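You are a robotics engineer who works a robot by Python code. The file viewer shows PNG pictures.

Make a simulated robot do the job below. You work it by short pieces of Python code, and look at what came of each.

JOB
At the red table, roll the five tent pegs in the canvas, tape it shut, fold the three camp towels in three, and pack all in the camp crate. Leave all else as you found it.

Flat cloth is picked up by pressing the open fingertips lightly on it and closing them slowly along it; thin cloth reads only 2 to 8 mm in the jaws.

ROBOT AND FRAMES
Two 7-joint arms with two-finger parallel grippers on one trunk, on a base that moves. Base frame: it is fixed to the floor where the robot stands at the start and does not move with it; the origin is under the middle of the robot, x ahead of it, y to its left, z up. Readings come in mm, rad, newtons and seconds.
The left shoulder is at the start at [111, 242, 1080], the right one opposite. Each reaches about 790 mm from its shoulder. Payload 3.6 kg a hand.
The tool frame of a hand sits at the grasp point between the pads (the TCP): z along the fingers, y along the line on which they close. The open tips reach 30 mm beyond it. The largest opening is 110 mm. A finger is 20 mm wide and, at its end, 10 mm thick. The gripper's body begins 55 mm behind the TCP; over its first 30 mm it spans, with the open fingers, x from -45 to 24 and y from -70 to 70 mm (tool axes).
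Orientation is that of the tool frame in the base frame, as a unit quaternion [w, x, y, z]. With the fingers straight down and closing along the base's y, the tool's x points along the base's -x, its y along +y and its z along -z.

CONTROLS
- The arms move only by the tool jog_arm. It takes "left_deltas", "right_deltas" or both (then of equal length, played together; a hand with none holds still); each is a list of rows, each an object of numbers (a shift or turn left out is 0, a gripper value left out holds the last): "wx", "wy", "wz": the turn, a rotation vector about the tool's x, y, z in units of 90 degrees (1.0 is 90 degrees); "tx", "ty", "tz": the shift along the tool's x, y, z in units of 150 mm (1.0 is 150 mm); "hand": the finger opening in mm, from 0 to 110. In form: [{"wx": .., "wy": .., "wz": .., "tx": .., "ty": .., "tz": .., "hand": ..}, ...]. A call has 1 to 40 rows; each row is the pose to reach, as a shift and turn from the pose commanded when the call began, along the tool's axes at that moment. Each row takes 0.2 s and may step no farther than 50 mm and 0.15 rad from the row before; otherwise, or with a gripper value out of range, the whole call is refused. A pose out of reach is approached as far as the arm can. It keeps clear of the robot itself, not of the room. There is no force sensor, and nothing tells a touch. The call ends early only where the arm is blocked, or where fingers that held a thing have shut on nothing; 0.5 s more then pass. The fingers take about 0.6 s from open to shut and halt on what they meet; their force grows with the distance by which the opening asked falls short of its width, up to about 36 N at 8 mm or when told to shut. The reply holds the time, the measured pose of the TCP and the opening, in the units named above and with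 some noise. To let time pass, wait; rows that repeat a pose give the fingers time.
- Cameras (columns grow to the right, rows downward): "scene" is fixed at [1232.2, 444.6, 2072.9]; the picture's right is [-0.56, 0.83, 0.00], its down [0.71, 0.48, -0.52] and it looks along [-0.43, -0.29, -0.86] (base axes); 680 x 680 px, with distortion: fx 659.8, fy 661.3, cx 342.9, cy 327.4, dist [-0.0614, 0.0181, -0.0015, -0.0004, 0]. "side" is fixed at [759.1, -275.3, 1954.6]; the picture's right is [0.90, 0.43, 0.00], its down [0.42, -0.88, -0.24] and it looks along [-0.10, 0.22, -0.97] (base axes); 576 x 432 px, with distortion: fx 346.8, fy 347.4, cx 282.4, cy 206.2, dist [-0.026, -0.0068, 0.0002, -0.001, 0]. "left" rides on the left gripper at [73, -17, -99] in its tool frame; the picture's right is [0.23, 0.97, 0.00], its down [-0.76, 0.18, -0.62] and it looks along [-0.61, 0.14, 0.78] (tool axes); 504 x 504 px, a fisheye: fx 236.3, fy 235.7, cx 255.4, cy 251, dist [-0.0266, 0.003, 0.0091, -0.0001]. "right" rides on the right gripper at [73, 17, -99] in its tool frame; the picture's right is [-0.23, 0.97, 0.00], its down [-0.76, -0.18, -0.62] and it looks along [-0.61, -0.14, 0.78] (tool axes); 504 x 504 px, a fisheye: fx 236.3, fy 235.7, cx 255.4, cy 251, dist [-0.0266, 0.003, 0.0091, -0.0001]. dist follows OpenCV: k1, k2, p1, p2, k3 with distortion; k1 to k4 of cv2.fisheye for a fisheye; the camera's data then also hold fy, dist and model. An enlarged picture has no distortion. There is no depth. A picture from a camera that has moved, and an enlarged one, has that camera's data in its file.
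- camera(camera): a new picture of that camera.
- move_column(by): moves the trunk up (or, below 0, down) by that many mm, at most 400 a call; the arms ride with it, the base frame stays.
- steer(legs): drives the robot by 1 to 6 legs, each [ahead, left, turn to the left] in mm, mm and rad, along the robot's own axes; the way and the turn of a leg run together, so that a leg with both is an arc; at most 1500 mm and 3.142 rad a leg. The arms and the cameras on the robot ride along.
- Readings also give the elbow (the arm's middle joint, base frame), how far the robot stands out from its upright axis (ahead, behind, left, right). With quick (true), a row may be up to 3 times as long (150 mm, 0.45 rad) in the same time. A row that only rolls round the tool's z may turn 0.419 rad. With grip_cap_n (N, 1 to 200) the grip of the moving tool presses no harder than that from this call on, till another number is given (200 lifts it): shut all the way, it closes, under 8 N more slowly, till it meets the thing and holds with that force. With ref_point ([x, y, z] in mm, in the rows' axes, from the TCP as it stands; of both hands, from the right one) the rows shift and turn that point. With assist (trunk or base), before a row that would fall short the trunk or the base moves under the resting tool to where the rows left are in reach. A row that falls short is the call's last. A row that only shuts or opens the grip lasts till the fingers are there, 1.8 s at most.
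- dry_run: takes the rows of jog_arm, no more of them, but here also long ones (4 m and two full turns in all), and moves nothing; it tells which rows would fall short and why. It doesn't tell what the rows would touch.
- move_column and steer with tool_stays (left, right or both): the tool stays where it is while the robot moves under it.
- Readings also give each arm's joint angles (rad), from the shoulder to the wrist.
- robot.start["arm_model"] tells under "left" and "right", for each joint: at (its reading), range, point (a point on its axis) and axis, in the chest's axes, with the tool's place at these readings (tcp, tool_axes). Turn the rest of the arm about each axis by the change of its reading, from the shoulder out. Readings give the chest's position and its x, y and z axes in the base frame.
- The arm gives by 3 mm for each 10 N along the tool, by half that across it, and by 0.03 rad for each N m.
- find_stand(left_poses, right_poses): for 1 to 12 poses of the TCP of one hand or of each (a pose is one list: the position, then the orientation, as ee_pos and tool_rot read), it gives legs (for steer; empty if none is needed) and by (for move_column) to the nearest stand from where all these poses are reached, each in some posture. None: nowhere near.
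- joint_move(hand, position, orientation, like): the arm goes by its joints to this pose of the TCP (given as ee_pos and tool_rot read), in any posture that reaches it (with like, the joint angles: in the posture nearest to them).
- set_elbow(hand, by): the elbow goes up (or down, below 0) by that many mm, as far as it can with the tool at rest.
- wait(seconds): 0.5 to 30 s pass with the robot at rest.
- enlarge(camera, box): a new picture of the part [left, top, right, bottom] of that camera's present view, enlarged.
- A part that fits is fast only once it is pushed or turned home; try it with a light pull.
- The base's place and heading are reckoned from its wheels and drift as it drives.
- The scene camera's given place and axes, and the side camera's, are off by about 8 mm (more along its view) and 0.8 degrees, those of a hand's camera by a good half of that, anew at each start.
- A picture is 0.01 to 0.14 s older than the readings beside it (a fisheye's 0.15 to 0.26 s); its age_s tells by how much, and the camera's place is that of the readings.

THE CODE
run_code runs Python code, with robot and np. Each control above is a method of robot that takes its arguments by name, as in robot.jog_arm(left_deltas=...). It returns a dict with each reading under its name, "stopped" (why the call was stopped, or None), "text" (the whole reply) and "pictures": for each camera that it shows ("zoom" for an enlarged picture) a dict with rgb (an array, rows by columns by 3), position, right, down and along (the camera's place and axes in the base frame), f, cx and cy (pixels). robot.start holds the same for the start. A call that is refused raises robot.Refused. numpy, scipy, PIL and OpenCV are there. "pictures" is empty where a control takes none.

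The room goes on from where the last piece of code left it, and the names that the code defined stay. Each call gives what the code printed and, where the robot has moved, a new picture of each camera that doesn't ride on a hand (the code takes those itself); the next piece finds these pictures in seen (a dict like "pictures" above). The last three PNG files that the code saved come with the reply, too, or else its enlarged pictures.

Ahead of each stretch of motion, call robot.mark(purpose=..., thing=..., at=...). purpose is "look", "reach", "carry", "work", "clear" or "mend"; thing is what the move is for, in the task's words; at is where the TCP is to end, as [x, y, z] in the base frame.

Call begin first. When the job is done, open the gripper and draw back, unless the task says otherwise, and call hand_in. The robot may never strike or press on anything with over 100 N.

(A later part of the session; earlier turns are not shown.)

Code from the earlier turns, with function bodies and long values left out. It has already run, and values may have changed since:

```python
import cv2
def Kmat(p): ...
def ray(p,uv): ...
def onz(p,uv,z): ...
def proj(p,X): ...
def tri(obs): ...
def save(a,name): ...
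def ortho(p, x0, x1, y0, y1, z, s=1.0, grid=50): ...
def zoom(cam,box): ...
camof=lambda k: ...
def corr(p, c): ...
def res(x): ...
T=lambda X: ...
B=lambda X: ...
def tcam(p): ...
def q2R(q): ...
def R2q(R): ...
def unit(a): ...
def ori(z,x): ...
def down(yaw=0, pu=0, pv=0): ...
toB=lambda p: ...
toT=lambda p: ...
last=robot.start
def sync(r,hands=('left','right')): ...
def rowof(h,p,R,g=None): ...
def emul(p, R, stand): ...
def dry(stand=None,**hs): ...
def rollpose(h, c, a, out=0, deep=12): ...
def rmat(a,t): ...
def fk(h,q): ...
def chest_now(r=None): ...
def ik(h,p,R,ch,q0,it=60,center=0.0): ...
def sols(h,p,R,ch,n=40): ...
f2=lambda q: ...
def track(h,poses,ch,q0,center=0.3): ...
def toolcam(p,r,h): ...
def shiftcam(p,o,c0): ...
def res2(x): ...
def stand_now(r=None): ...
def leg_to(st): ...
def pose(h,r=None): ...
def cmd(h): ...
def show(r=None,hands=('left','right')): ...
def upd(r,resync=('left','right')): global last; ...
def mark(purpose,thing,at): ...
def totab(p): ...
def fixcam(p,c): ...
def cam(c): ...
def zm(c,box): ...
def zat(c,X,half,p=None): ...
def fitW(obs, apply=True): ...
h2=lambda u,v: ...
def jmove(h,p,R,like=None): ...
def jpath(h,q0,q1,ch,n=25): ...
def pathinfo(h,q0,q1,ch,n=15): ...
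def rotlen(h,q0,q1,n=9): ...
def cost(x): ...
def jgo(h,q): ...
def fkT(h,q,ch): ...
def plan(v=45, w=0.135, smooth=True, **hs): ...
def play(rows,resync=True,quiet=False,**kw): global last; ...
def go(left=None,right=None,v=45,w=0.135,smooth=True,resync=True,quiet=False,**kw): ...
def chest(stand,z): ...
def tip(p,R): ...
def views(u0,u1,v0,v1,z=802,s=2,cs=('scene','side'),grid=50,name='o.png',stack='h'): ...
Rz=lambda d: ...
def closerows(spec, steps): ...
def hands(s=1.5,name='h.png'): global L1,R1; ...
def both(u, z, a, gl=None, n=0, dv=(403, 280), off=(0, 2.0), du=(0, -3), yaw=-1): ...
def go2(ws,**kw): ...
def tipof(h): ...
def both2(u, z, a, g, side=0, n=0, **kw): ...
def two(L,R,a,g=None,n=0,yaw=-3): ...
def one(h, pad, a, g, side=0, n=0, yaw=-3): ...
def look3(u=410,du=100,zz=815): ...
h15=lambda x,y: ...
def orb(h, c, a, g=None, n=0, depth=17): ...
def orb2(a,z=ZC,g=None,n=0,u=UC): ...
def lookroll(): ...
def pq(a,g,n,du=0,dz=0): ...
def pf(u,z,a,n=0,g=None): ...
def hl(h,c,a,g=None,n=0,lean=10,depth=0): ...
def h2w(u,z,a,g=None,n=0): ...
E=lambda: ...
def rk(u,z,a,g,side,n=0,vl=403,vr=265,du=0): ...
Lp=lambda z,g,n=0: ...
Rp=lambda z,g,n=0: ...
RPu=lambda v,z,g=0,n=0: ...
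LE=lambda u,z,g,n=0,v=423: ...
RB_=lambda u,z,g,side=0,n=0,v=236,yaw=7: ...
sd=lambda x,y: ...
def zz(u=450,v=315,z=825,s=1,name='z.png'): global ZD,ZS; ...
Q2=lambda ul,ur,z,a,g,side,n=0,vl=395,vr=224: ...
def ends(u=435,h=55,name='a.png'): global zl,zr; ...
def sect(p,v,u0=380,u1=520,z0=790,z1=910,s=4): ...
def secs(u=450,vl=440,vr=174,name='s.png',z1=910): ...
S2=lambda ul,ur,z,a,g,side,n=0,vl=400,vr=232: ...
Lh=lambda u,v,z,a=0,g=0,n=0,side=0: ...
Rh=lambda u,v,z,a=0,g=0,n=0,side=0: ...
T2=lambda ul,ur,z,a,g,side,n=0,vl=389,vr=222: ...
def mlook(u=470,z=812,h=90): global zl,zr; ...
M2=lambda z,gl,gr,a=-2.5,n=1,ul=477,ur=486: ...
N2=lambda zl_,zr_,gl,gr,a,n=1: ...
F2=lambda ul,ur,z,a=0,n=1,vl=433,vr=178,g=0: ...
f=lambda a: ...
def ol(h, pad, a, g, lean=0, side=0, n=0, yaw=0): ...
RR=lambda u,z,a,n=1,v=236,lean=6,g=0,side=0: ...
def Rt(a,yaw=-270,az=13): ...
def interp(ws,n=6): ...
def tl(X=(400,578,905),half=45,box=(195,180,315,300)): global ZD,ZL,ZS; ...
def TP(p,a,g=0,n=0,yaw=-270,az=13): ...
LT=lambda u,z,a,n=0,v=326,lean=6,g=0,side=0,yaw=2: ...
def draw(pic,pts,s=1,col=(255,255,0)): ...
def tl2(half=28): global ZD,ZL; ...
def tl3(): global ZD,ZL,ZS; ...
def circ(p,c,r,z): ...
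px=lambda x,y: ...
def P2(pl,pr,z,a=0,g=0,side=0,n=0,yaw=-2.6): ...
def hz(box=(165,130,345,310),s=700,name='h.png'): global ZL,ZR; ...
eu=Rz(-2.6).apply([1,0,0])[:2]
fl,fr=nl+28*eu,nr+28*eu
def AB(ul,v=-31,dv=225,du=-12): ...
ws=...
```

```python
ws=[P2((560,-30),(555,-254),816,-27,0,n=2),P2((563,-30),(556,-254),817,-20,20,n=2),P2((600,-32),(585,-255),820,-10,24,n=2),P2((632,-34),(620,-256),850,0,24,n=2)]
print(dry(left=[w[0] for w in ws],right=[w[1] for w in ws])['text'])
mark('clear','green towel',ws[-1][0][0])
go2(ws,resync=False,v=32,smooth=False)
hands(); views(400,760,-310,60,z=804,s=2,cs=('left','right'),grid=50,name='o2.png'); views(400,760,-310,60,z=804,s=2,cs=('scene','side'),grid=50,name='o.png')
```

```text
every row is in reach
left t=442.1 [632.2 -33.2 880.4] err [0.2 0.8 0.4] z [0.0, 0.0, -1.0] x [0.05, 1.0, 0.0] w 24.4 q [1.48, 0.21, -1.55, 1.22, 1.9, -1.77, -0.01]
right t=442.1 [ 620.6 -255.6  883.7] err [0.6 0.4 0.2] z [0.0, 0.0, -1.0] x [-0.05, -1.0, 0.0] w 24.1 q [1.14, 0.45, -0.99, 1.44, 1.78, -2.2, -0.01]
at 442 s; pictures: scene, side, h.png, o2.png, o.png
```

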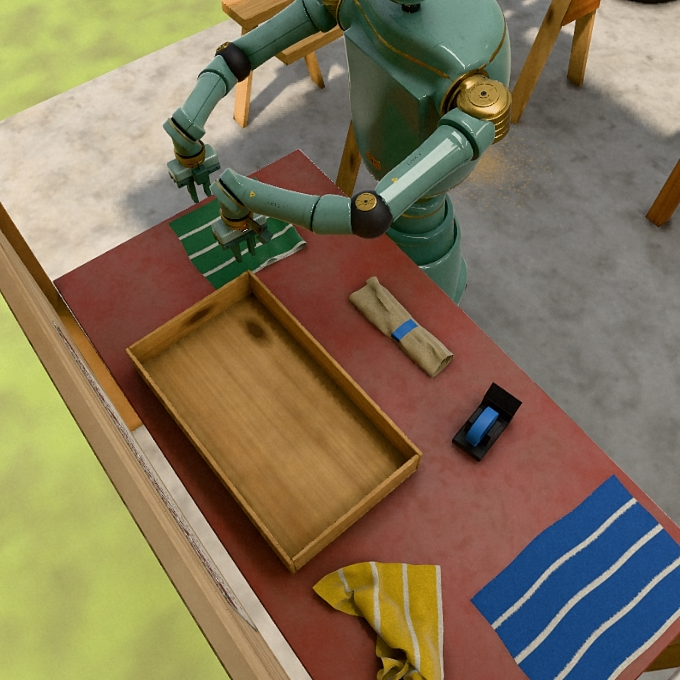

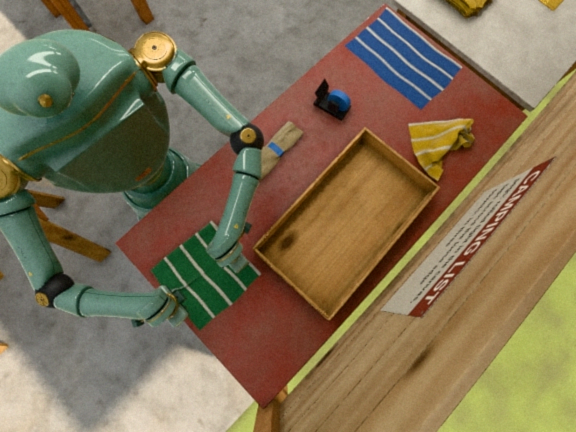

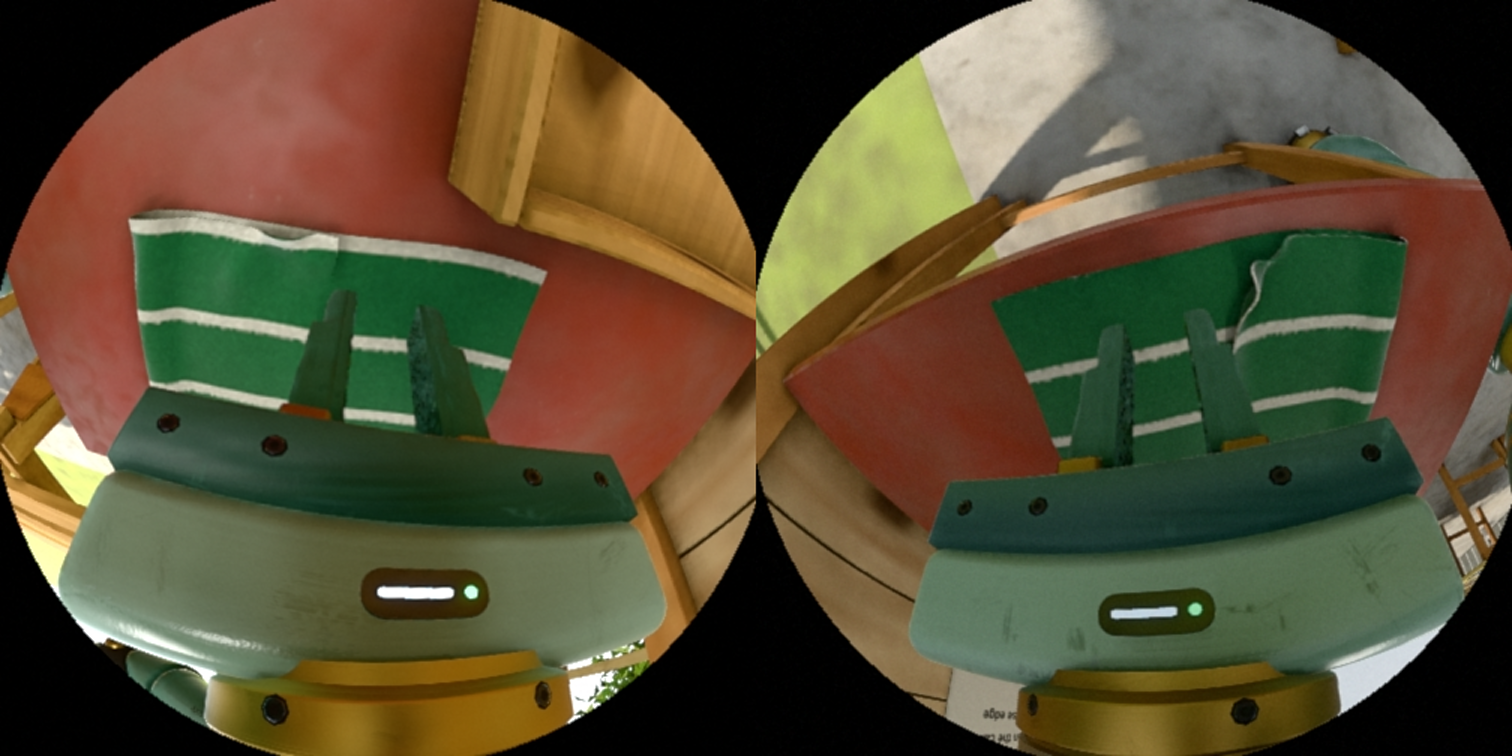

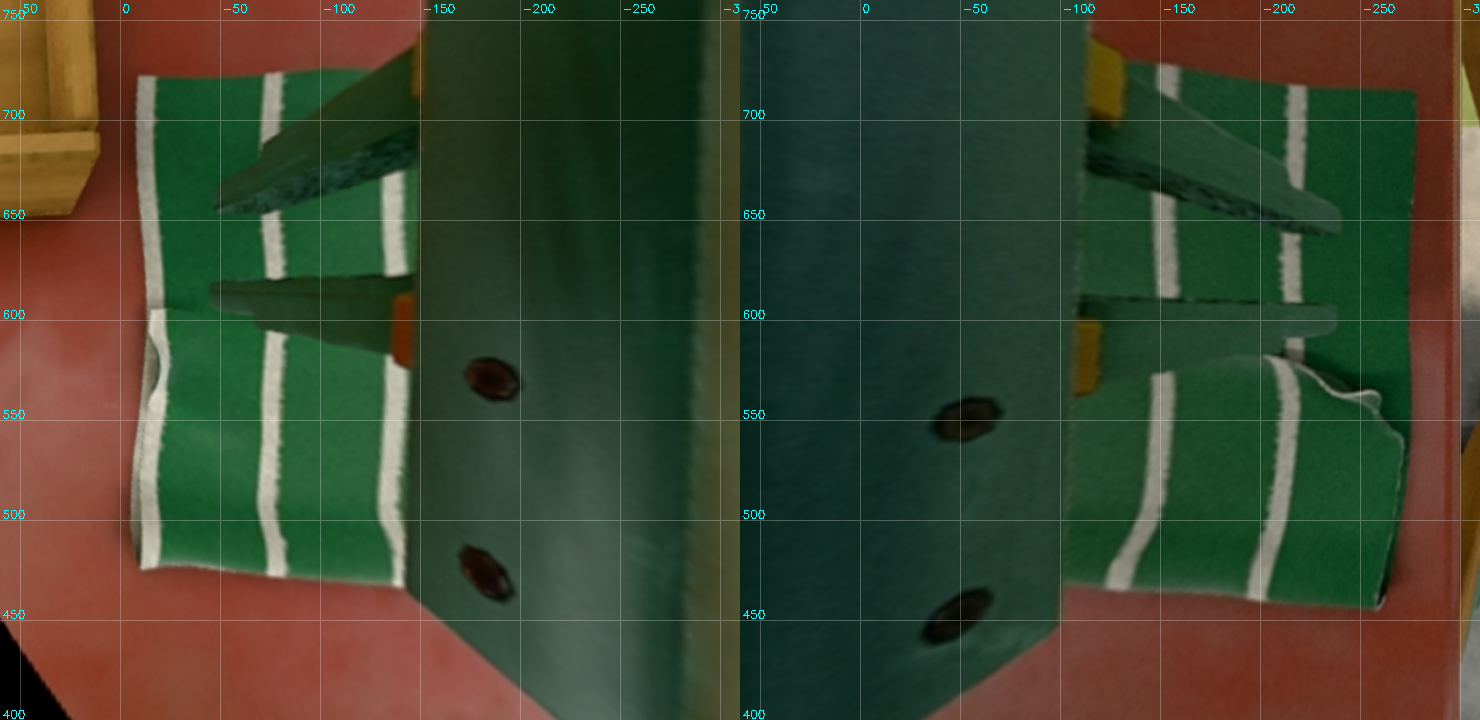

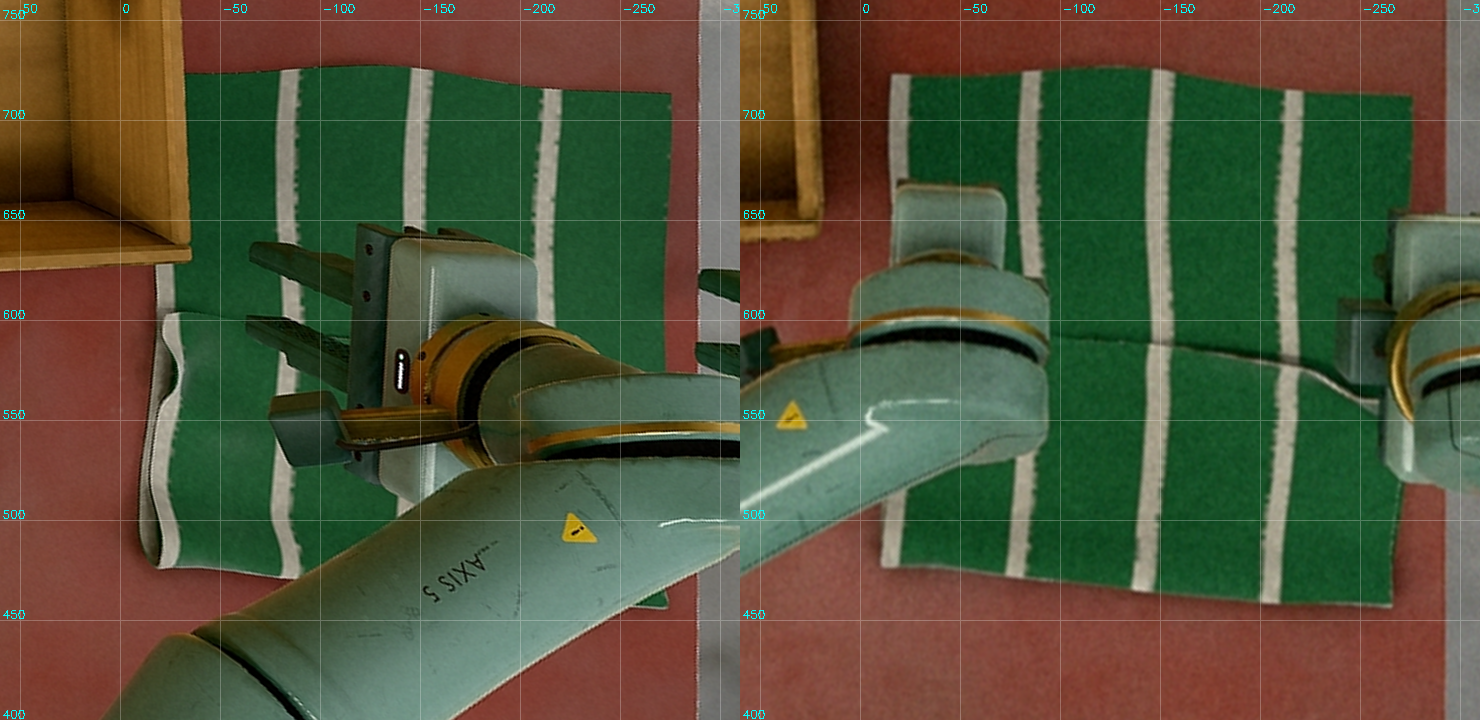

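```python
ZR=zat('right',(560,-255,810),45); ZD=zat('side',(560,-250,810),22); ZS=zat('scene',(560,-250,810),24)
rs=lambda a,s=600:cv2.resize(a,None,fx=s/a.shape[0],fy=s/a.shape[0],interpolation=cv2.INTER_CUBIC)
save(np.hstack([rs(f(ZR['rgb'])),rs(f(ZD['rgb'])),rs(f(ZS['rgb']))]),'a.png')
```

```text
at 442 s; pictures: a.png
```

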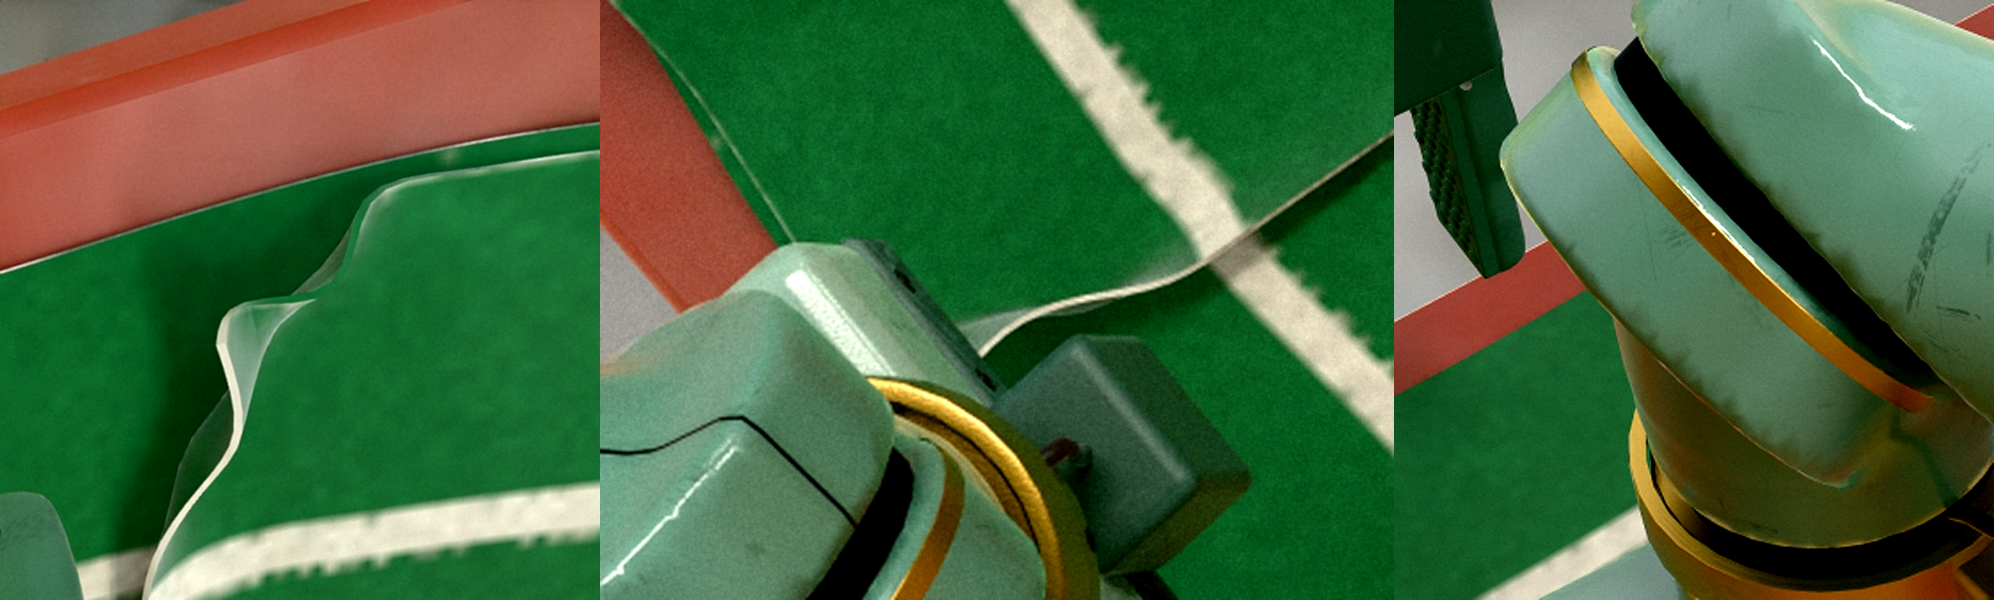

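```python
RW=lambda u,z,a=-8,g=0,n=0,v=-257:one('right',(u,v,z+3.5),a,g,0,n,-2.6)
mark('mend','green towel',RW(590,806)[0])
go(right=[RW(560,848,-4,10),RW(522,828),RW(520,807,n=2),RW(548,805,n=2),RW(582,804.5,n=3,v=-260),RW(600,822,-4,10,n=2,v=-259),RW(625,850,0,22,v=-257)],resync=False,v=35)
R1=cam('right'); ZR=zat('right',(560,-255,810),60); ZD=zat('side',(560,-250,810),22)
save(np.hstack([rs(f(ZR['rgb'])),rs(f(ZD['rgb'])),rs(ortho(R1,430,730,-310,-110,804,2,50))]),'a.png')
```

```text
right t=445.3 [ 625.7 -256.   883.5] err [0.7 1.  0. ] z [0.0, 0.0, -1.0] x [-0.05, -1.0, 0.0] w 22.1 q [1.14, 0.44, -0.96, 1.41, 1.78, -2.22, -0.02]
at 445 s; pictures: scene, side, a.png
```

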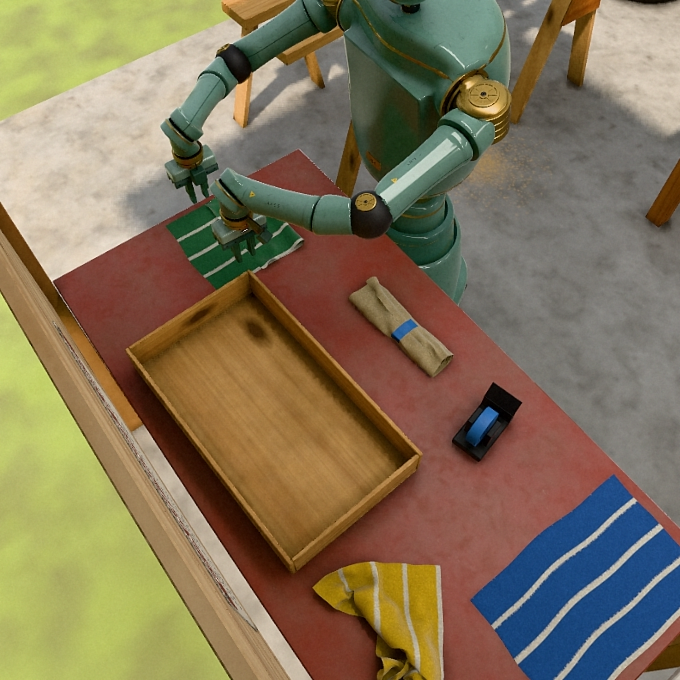

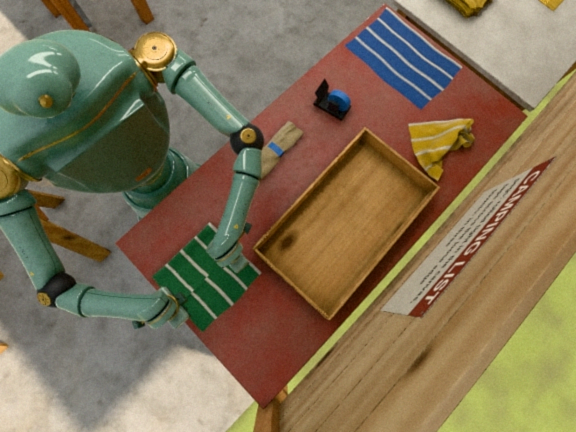

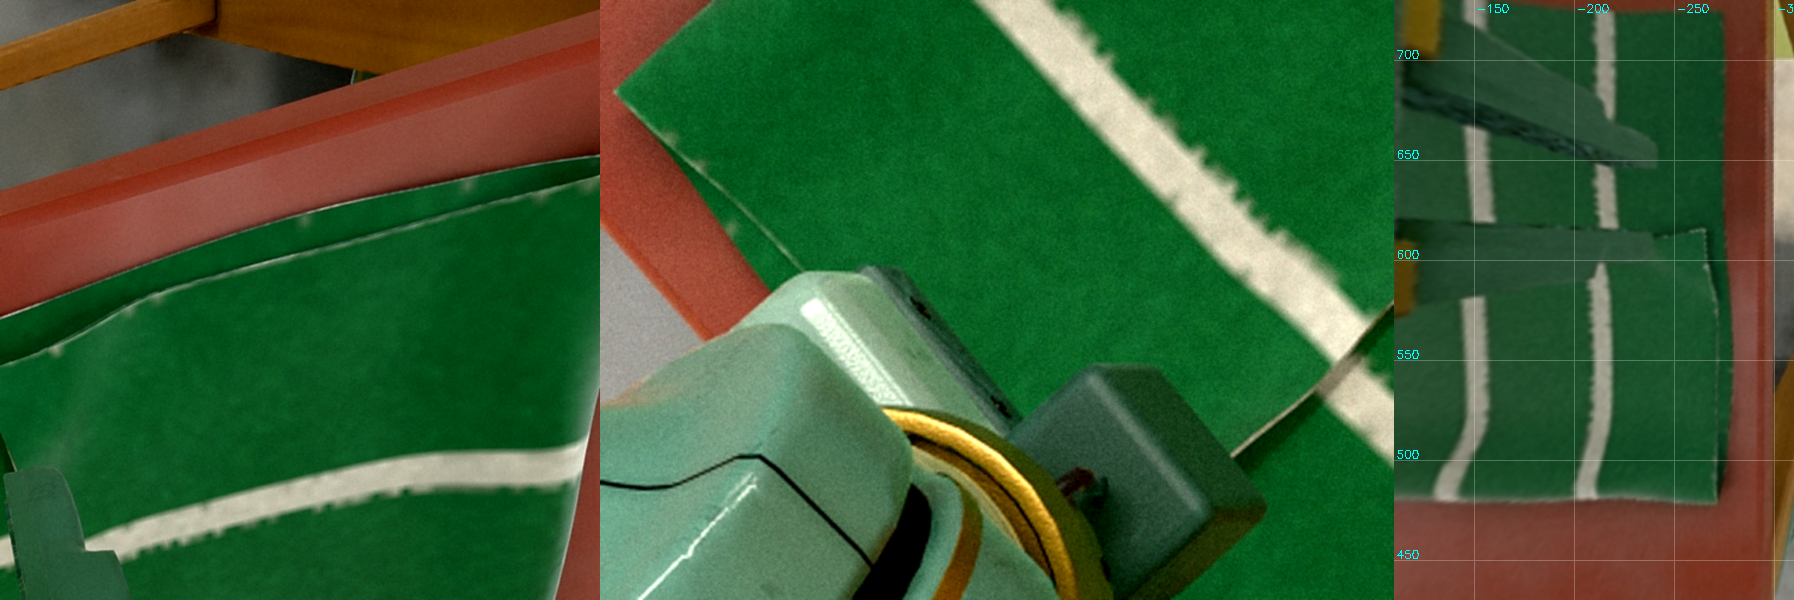

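```python
views(440,760,-310,20,z=804,s=2.4,cs=('left','right'),grid=20,name='o2.png'); views(440,760,-310,20,z=804,s=2.4,cs=('scene','side'),grid=20,name='o.png')
```

```text
at 445 s; pictures: o2.png, o.png
```

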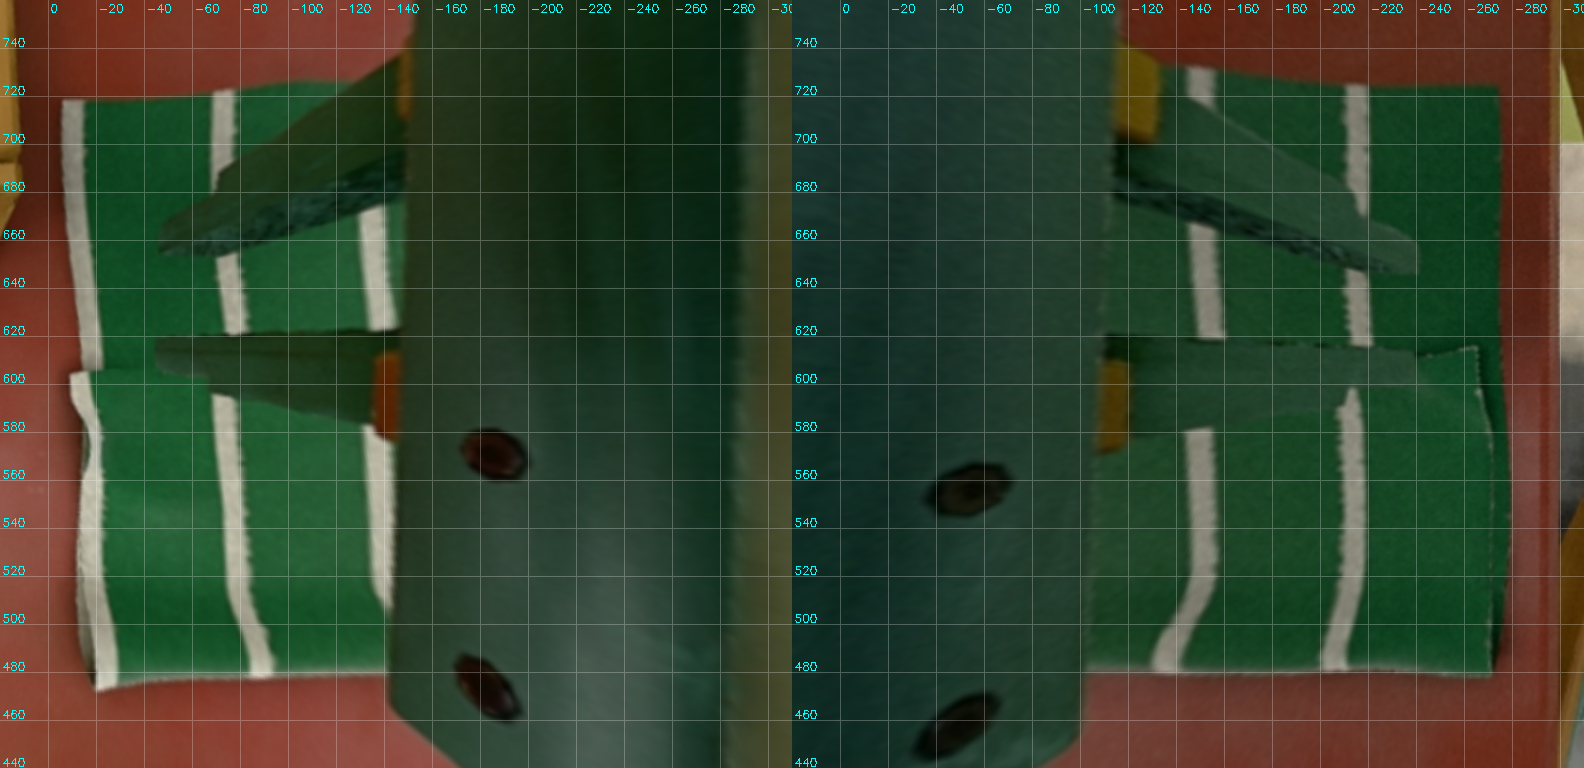

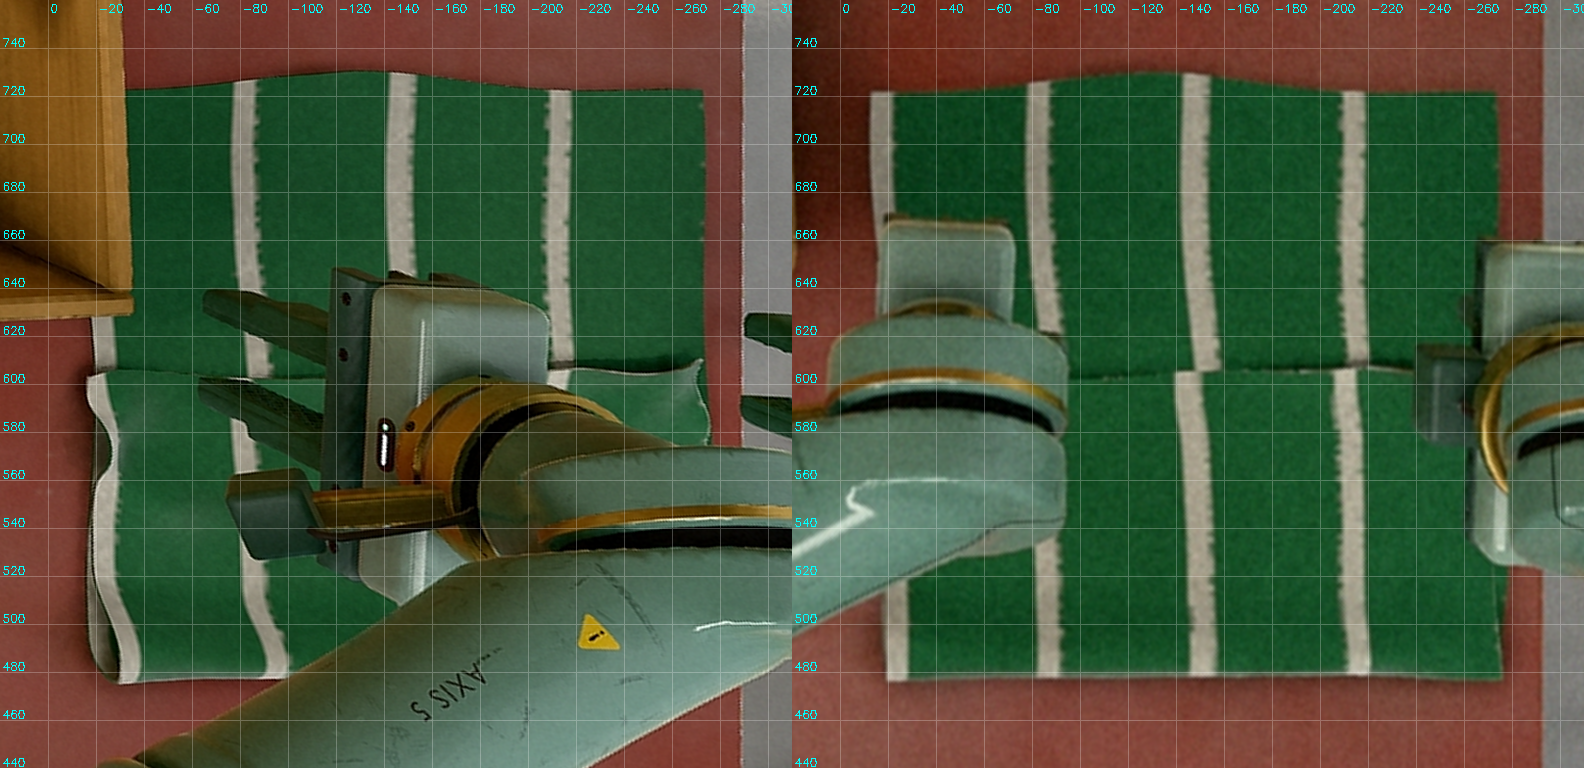

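```python
Y=0
fl,fr=np.array([716.,-28]),np.array([720.,-253])
mark('reach','green towel',P2(fl,fr,800,0,22,1,yaw=Y)[0][0])
ws=[P2((684,-29),(692,-254),856,0,22,yaw=Y)]
print(dry(left=[w[0] for w in ws],right=[w[1] for w in ws])['text'])
go2(ws,resync=False,quiet=True)
r=robot.move_column(by=-42); upd(r); show()
ws=[P2(fl,fr,808,0,22,1,yaw=Y),P2(fl,fr,(799.5,799),0,22,1,2,yaw=Y)]
print(dry(left=[w[0] for w in ws],right=[w[1] for w in ws])['text'])
go2(ws,resync=False); print(E()); hz()
```

```text
every row is in reach
left t=447.5 [684.1 -27.4 845.7] err [0. 0. 0.] z [0.0, 0.0, -1.0] x [-0.0, 1.0, 0.0] w 21.4 q [1.38, 0.1, -1.17, 0.99, 1.72, -2.01, -0.06]
right t=447.5 [ 692.2 -253.5  848. ] err [0. 0. 0.] z [-0.0, -0.0, -1.0] x [-0.0, -1.0, 0.0] w 22.1 q [1.26, 0.28, -0.91, 1.08, 1.66, -2.17, -0.27]
every row is in reach
left t=448.6 [705.2 -28.5 830. ] err [ 0.2 -0.5  0.5] z [0.0, 0.0, -1.0] x [-0.0, 1.0, 0.0] w 21.4 q [1.39, 0.01, -1.16, 0.77, 1.64, -1.91, -0.24]
right t=448.6 [ 709.4 -252.5  834.2] err [0.4 0.5 1.7] z [-0.0, 0.01, -1.0] x [0.0, -1.0, -0.01] w 22.1 q [1.29, 0.22, -0.9, 0.92, 1.56, -2.06, -0.42]
[0.5, 1.7]
at 449 s; pictures: scene, side, h.png
```

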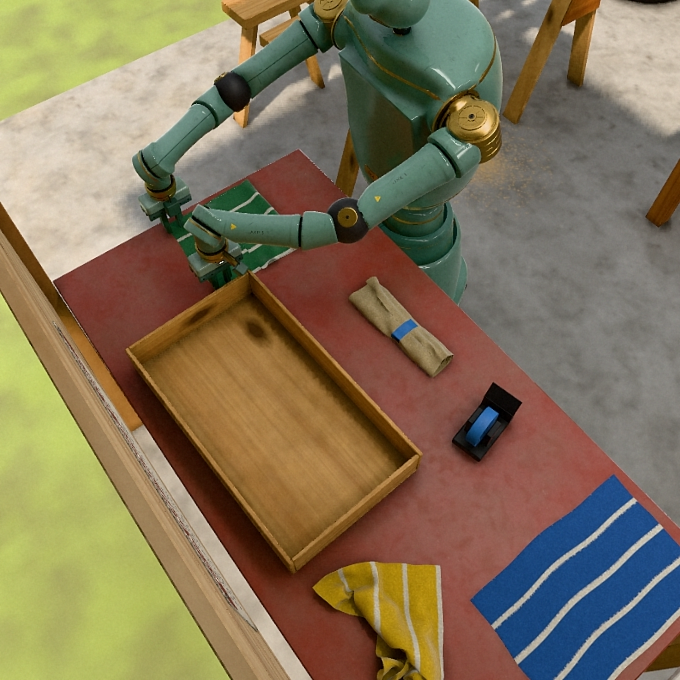

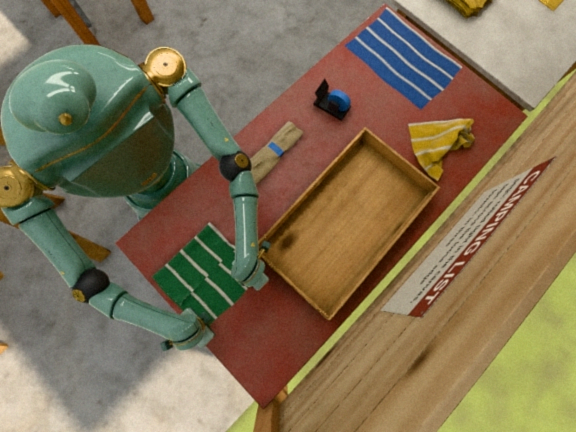

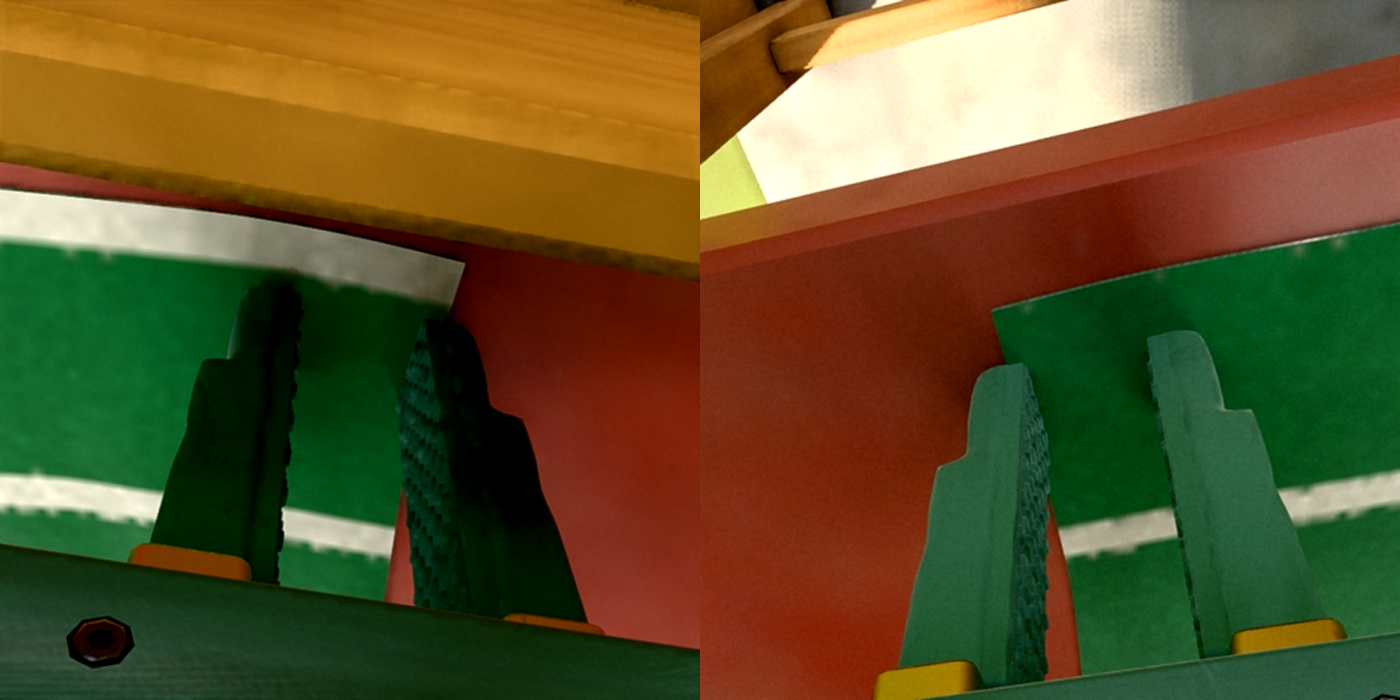

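```python
nl,nr=fl-[22,0],fr-[22,0]; zc=(798.3,799.2)
mark('work','green towel',P2(nl,nr,799,0,0,yaw=Y)[0][0])
go2([P2(nl,nr,zc,0,g_,-1,n_,Y) for g_,n_ in((22,1),(15,1),(8,1),(0,2))],resync=False,smooth=False); print(E())
go2([P2(nl-[4,0],nr-[4,0],820,0,0,0,2,Y),P2(nl-[24,2],nr-[24,2],852,6,0,0,2,Y)],resync=False)
hz((140,100,370,330)); views(440,760,-310,20,z=804,s=2.4,cs=('scene','side'),grid=20,name='o.png')
```

```text
left t=449.9 [694.5 -29.1 829.5] err [ 0.5 -1.1  1.2] z [0.01, -0.0, -1.0] x [0.0, 1.0, -0.0] w 0.0 q [1.37, 0.06, -1.17, 0.89, 1.65, -1.94, -0.16]
right t=449.9 [ 698.4 -252.2  834.4] err [0.4 0.8 1.7] z [0.01, 0.01, -1.0] x [0.01, -1.0, -0.01] w 0.0 q [1.25, 0.26, -0.9, 1.02, 1.59, -2.1, -0.35]
[1.2, 1.7]
left t=451.3 [666.8 -30.4 880.3] err [-0.1 -0.4 -1.5] z [0.11, 0.0, -0.99] x [0.0, 1.0, 0.0] w 0.0 q [1.39, 0.19, -1.19, 1.28, 1.74, -2.07, 0.13]
right t=451.3 [ 670.6 -255.1  884.5] err [-0.3 -0.1 -0.8] z [0.11, 0.0, -0.99] x [0.0, -1.0, -0.0] w 0.0 q [1.24, 0.41, -0.91, 1.4, 1.72, -2.23, -0.09]
at 451 s; pictures: scene, side, h.png, o.png
```

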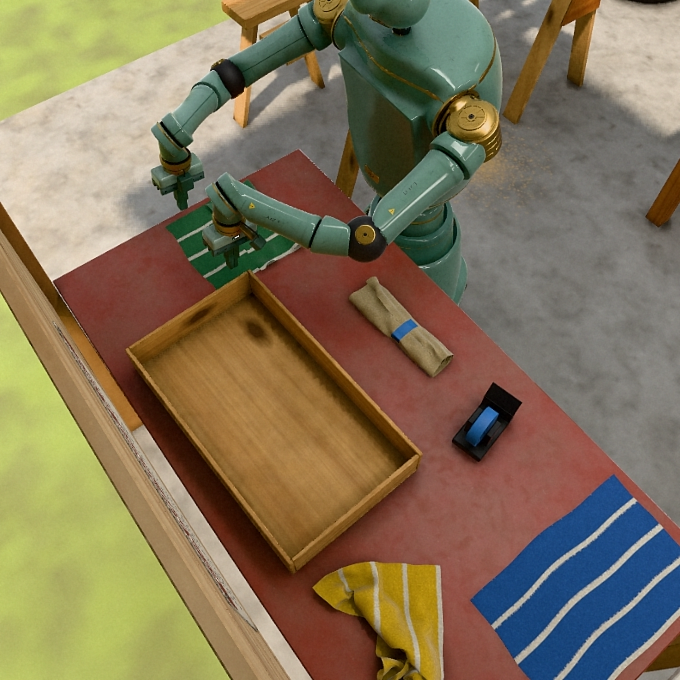

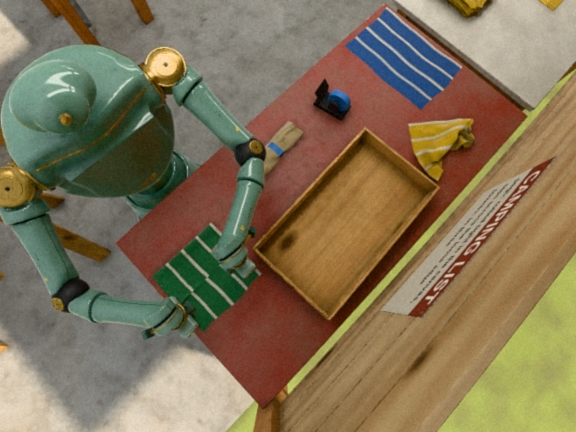

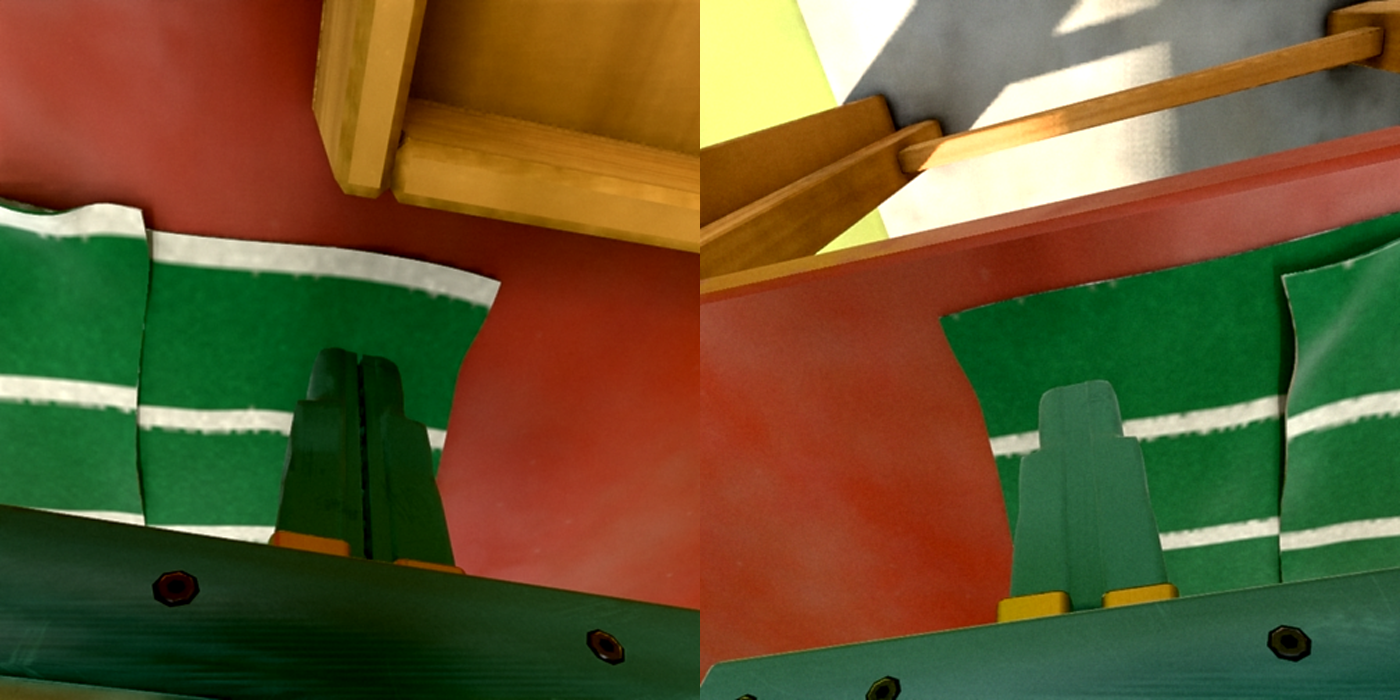

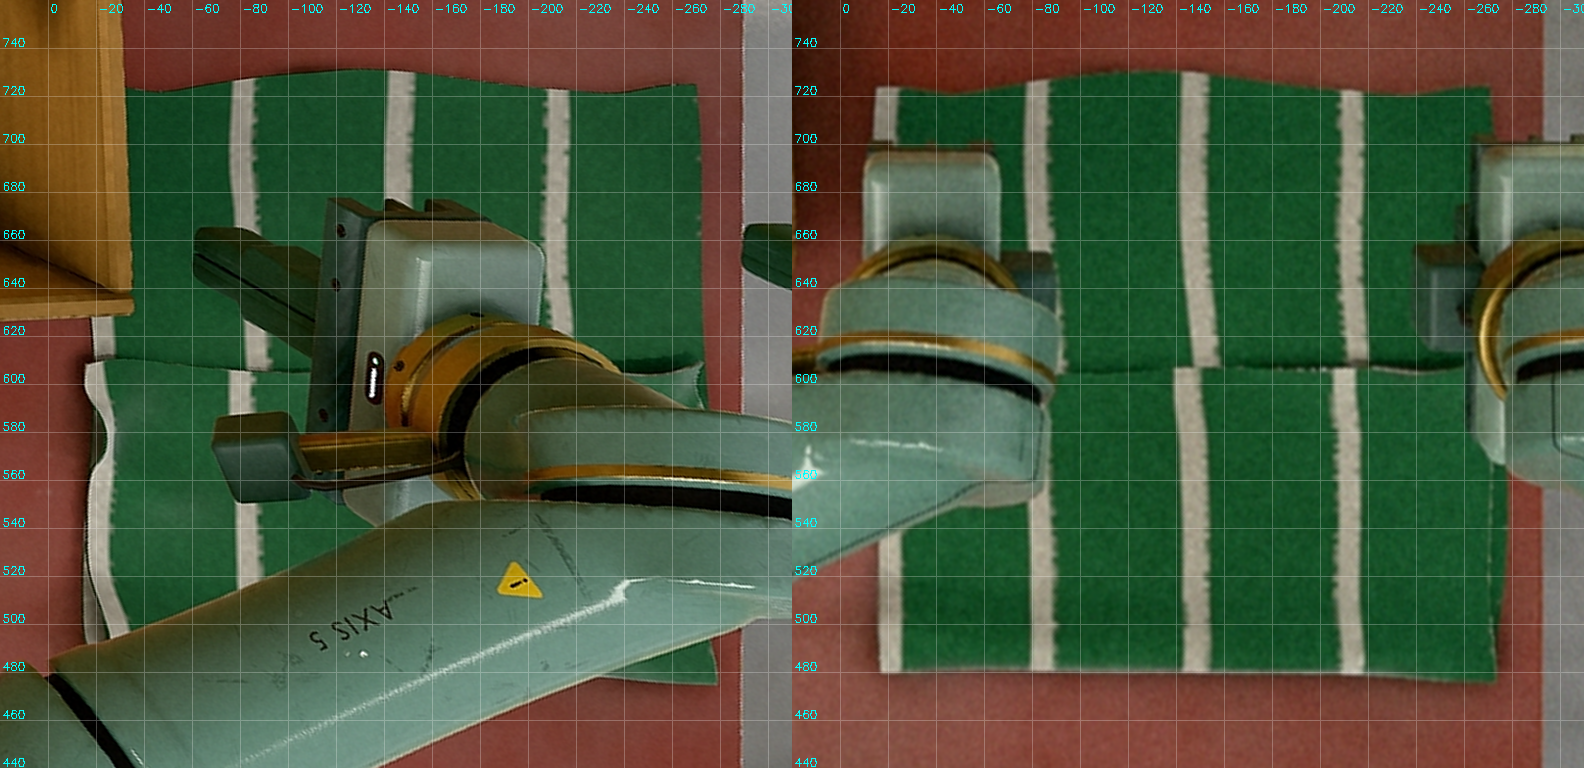

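```python
def wid(): return [last['left_width'],last['right_width']]
def pinch2(pl,pr,z,span,side,yaw=0,steps=5):
    # pl,pr: the pad that stays (side +1 far, -1 near)
    gs=np.linspace(span,0,steps+1)
    go2([P2(pl,pr,z,0,float(g_),side,1 if g_>0 else 2,yaw) for g_ in gs],resync=False,smooth=False,quiet=True); print('w',wid(),'E',E())
sp=35; fl,fr=np.array([715.,-30]),np.array([719.,-251]); nl,nr=fl-[sp,0],fr-[sp,0]; zc=(798.5,799.3)
mark('mend','green towel',P2(nl,nr,799,0,0,yaw=Y)[0][0])
go2([P2(fl-[6,0],fr-[6,0],822,0,sp,1,2,Y),P2(fl,fr,806,0,sp,1,2,Y),P2(fl,fr,zc,0,sp,1,2,Y)],resync=False,quiet=True); print(E())
pinch2(nl,nr,zc,sp,-1)
hz()
```

```text
[1.3, 1.5]
w [2.6, 2.3] E [1.1, 1.5]
at 455 s; pictures: scene, side, h.png
```

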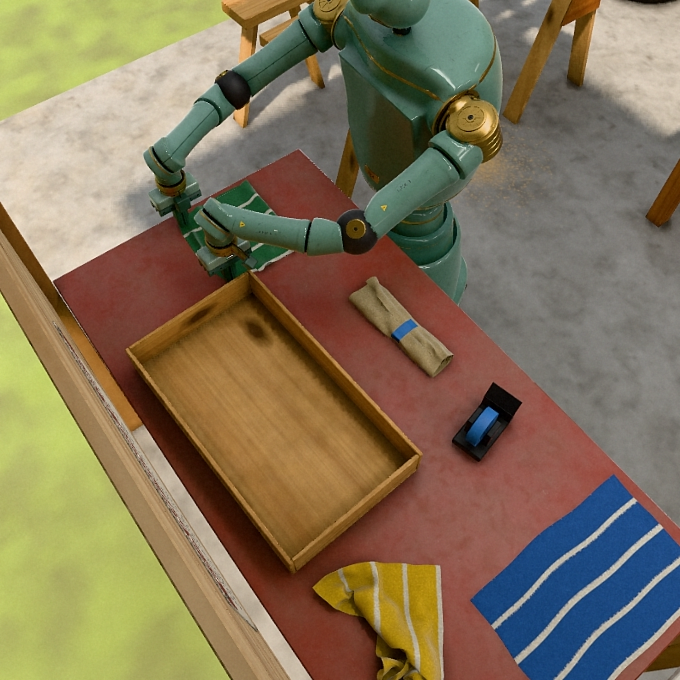

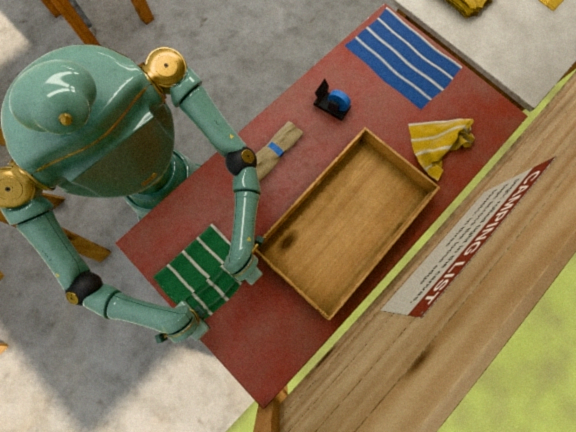

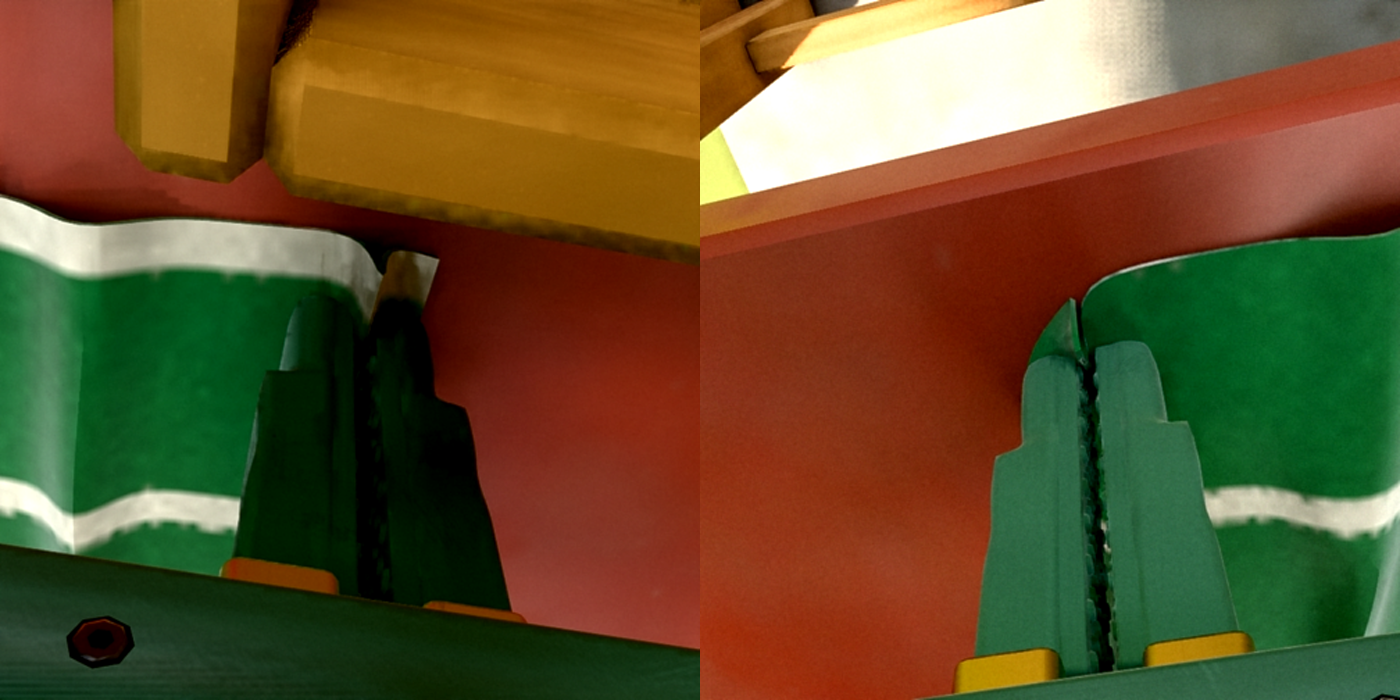

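```python
mark('work','green towel',P2((530,-32),(530,-253),816,20,yaw=Y)[0][0])
ws=[P2(nl-[3,0],nr-[3,0],820,0,0,0,2,Y),P2((660,-32),(662,-253),850,6,0,0,2,Y),P2((620,-33),(620,-254),868,12,0,0,2,Y),P2((580,-34),(580,-255),856,18,0,0,2,Y),P2((556,-35),(556,-256),834,22,0,0,2,Y)]
print(dry(left=[w[0] for w in ws]+[P2((525,-32),(525,-253),816,26,yaw=Y)[0]],right=[w[1] for w in ws]+[P2((525,-32),(525,-253),816,26,yaw=Y)[1]])['text'])
go2(ws,resync=False,v=32)
hz((110,80,390,360)); views(440,760,-310,20,z=804,s=2.4,cs=('scene','side'),grid=20,name='o.png')
```

```text
every row is in reach
left t=457.2 [544.3 -35.2 860.5] err [-0.5 -0.2 -1.3] z [0.38, 0.0, -0.93] x [-0.0, 1.0, -0.0] w 2.6 q [1.29, 0.36, -1.41, 1.99, 1.5, -2.13, 0.7]
right t=457.2 [ 544.6 -257.1  864.3] err [-0.2 -1.1 -1. ] z [0.38, 0.01, -0.93] x [0.0, -1.0, -0.01] w 2.3 q [0.92, 0.71, -0.93, 2.17, 1.44, -2.11, 0.2]
at 457 s; pictures: scene, side, h.png, o.png
```

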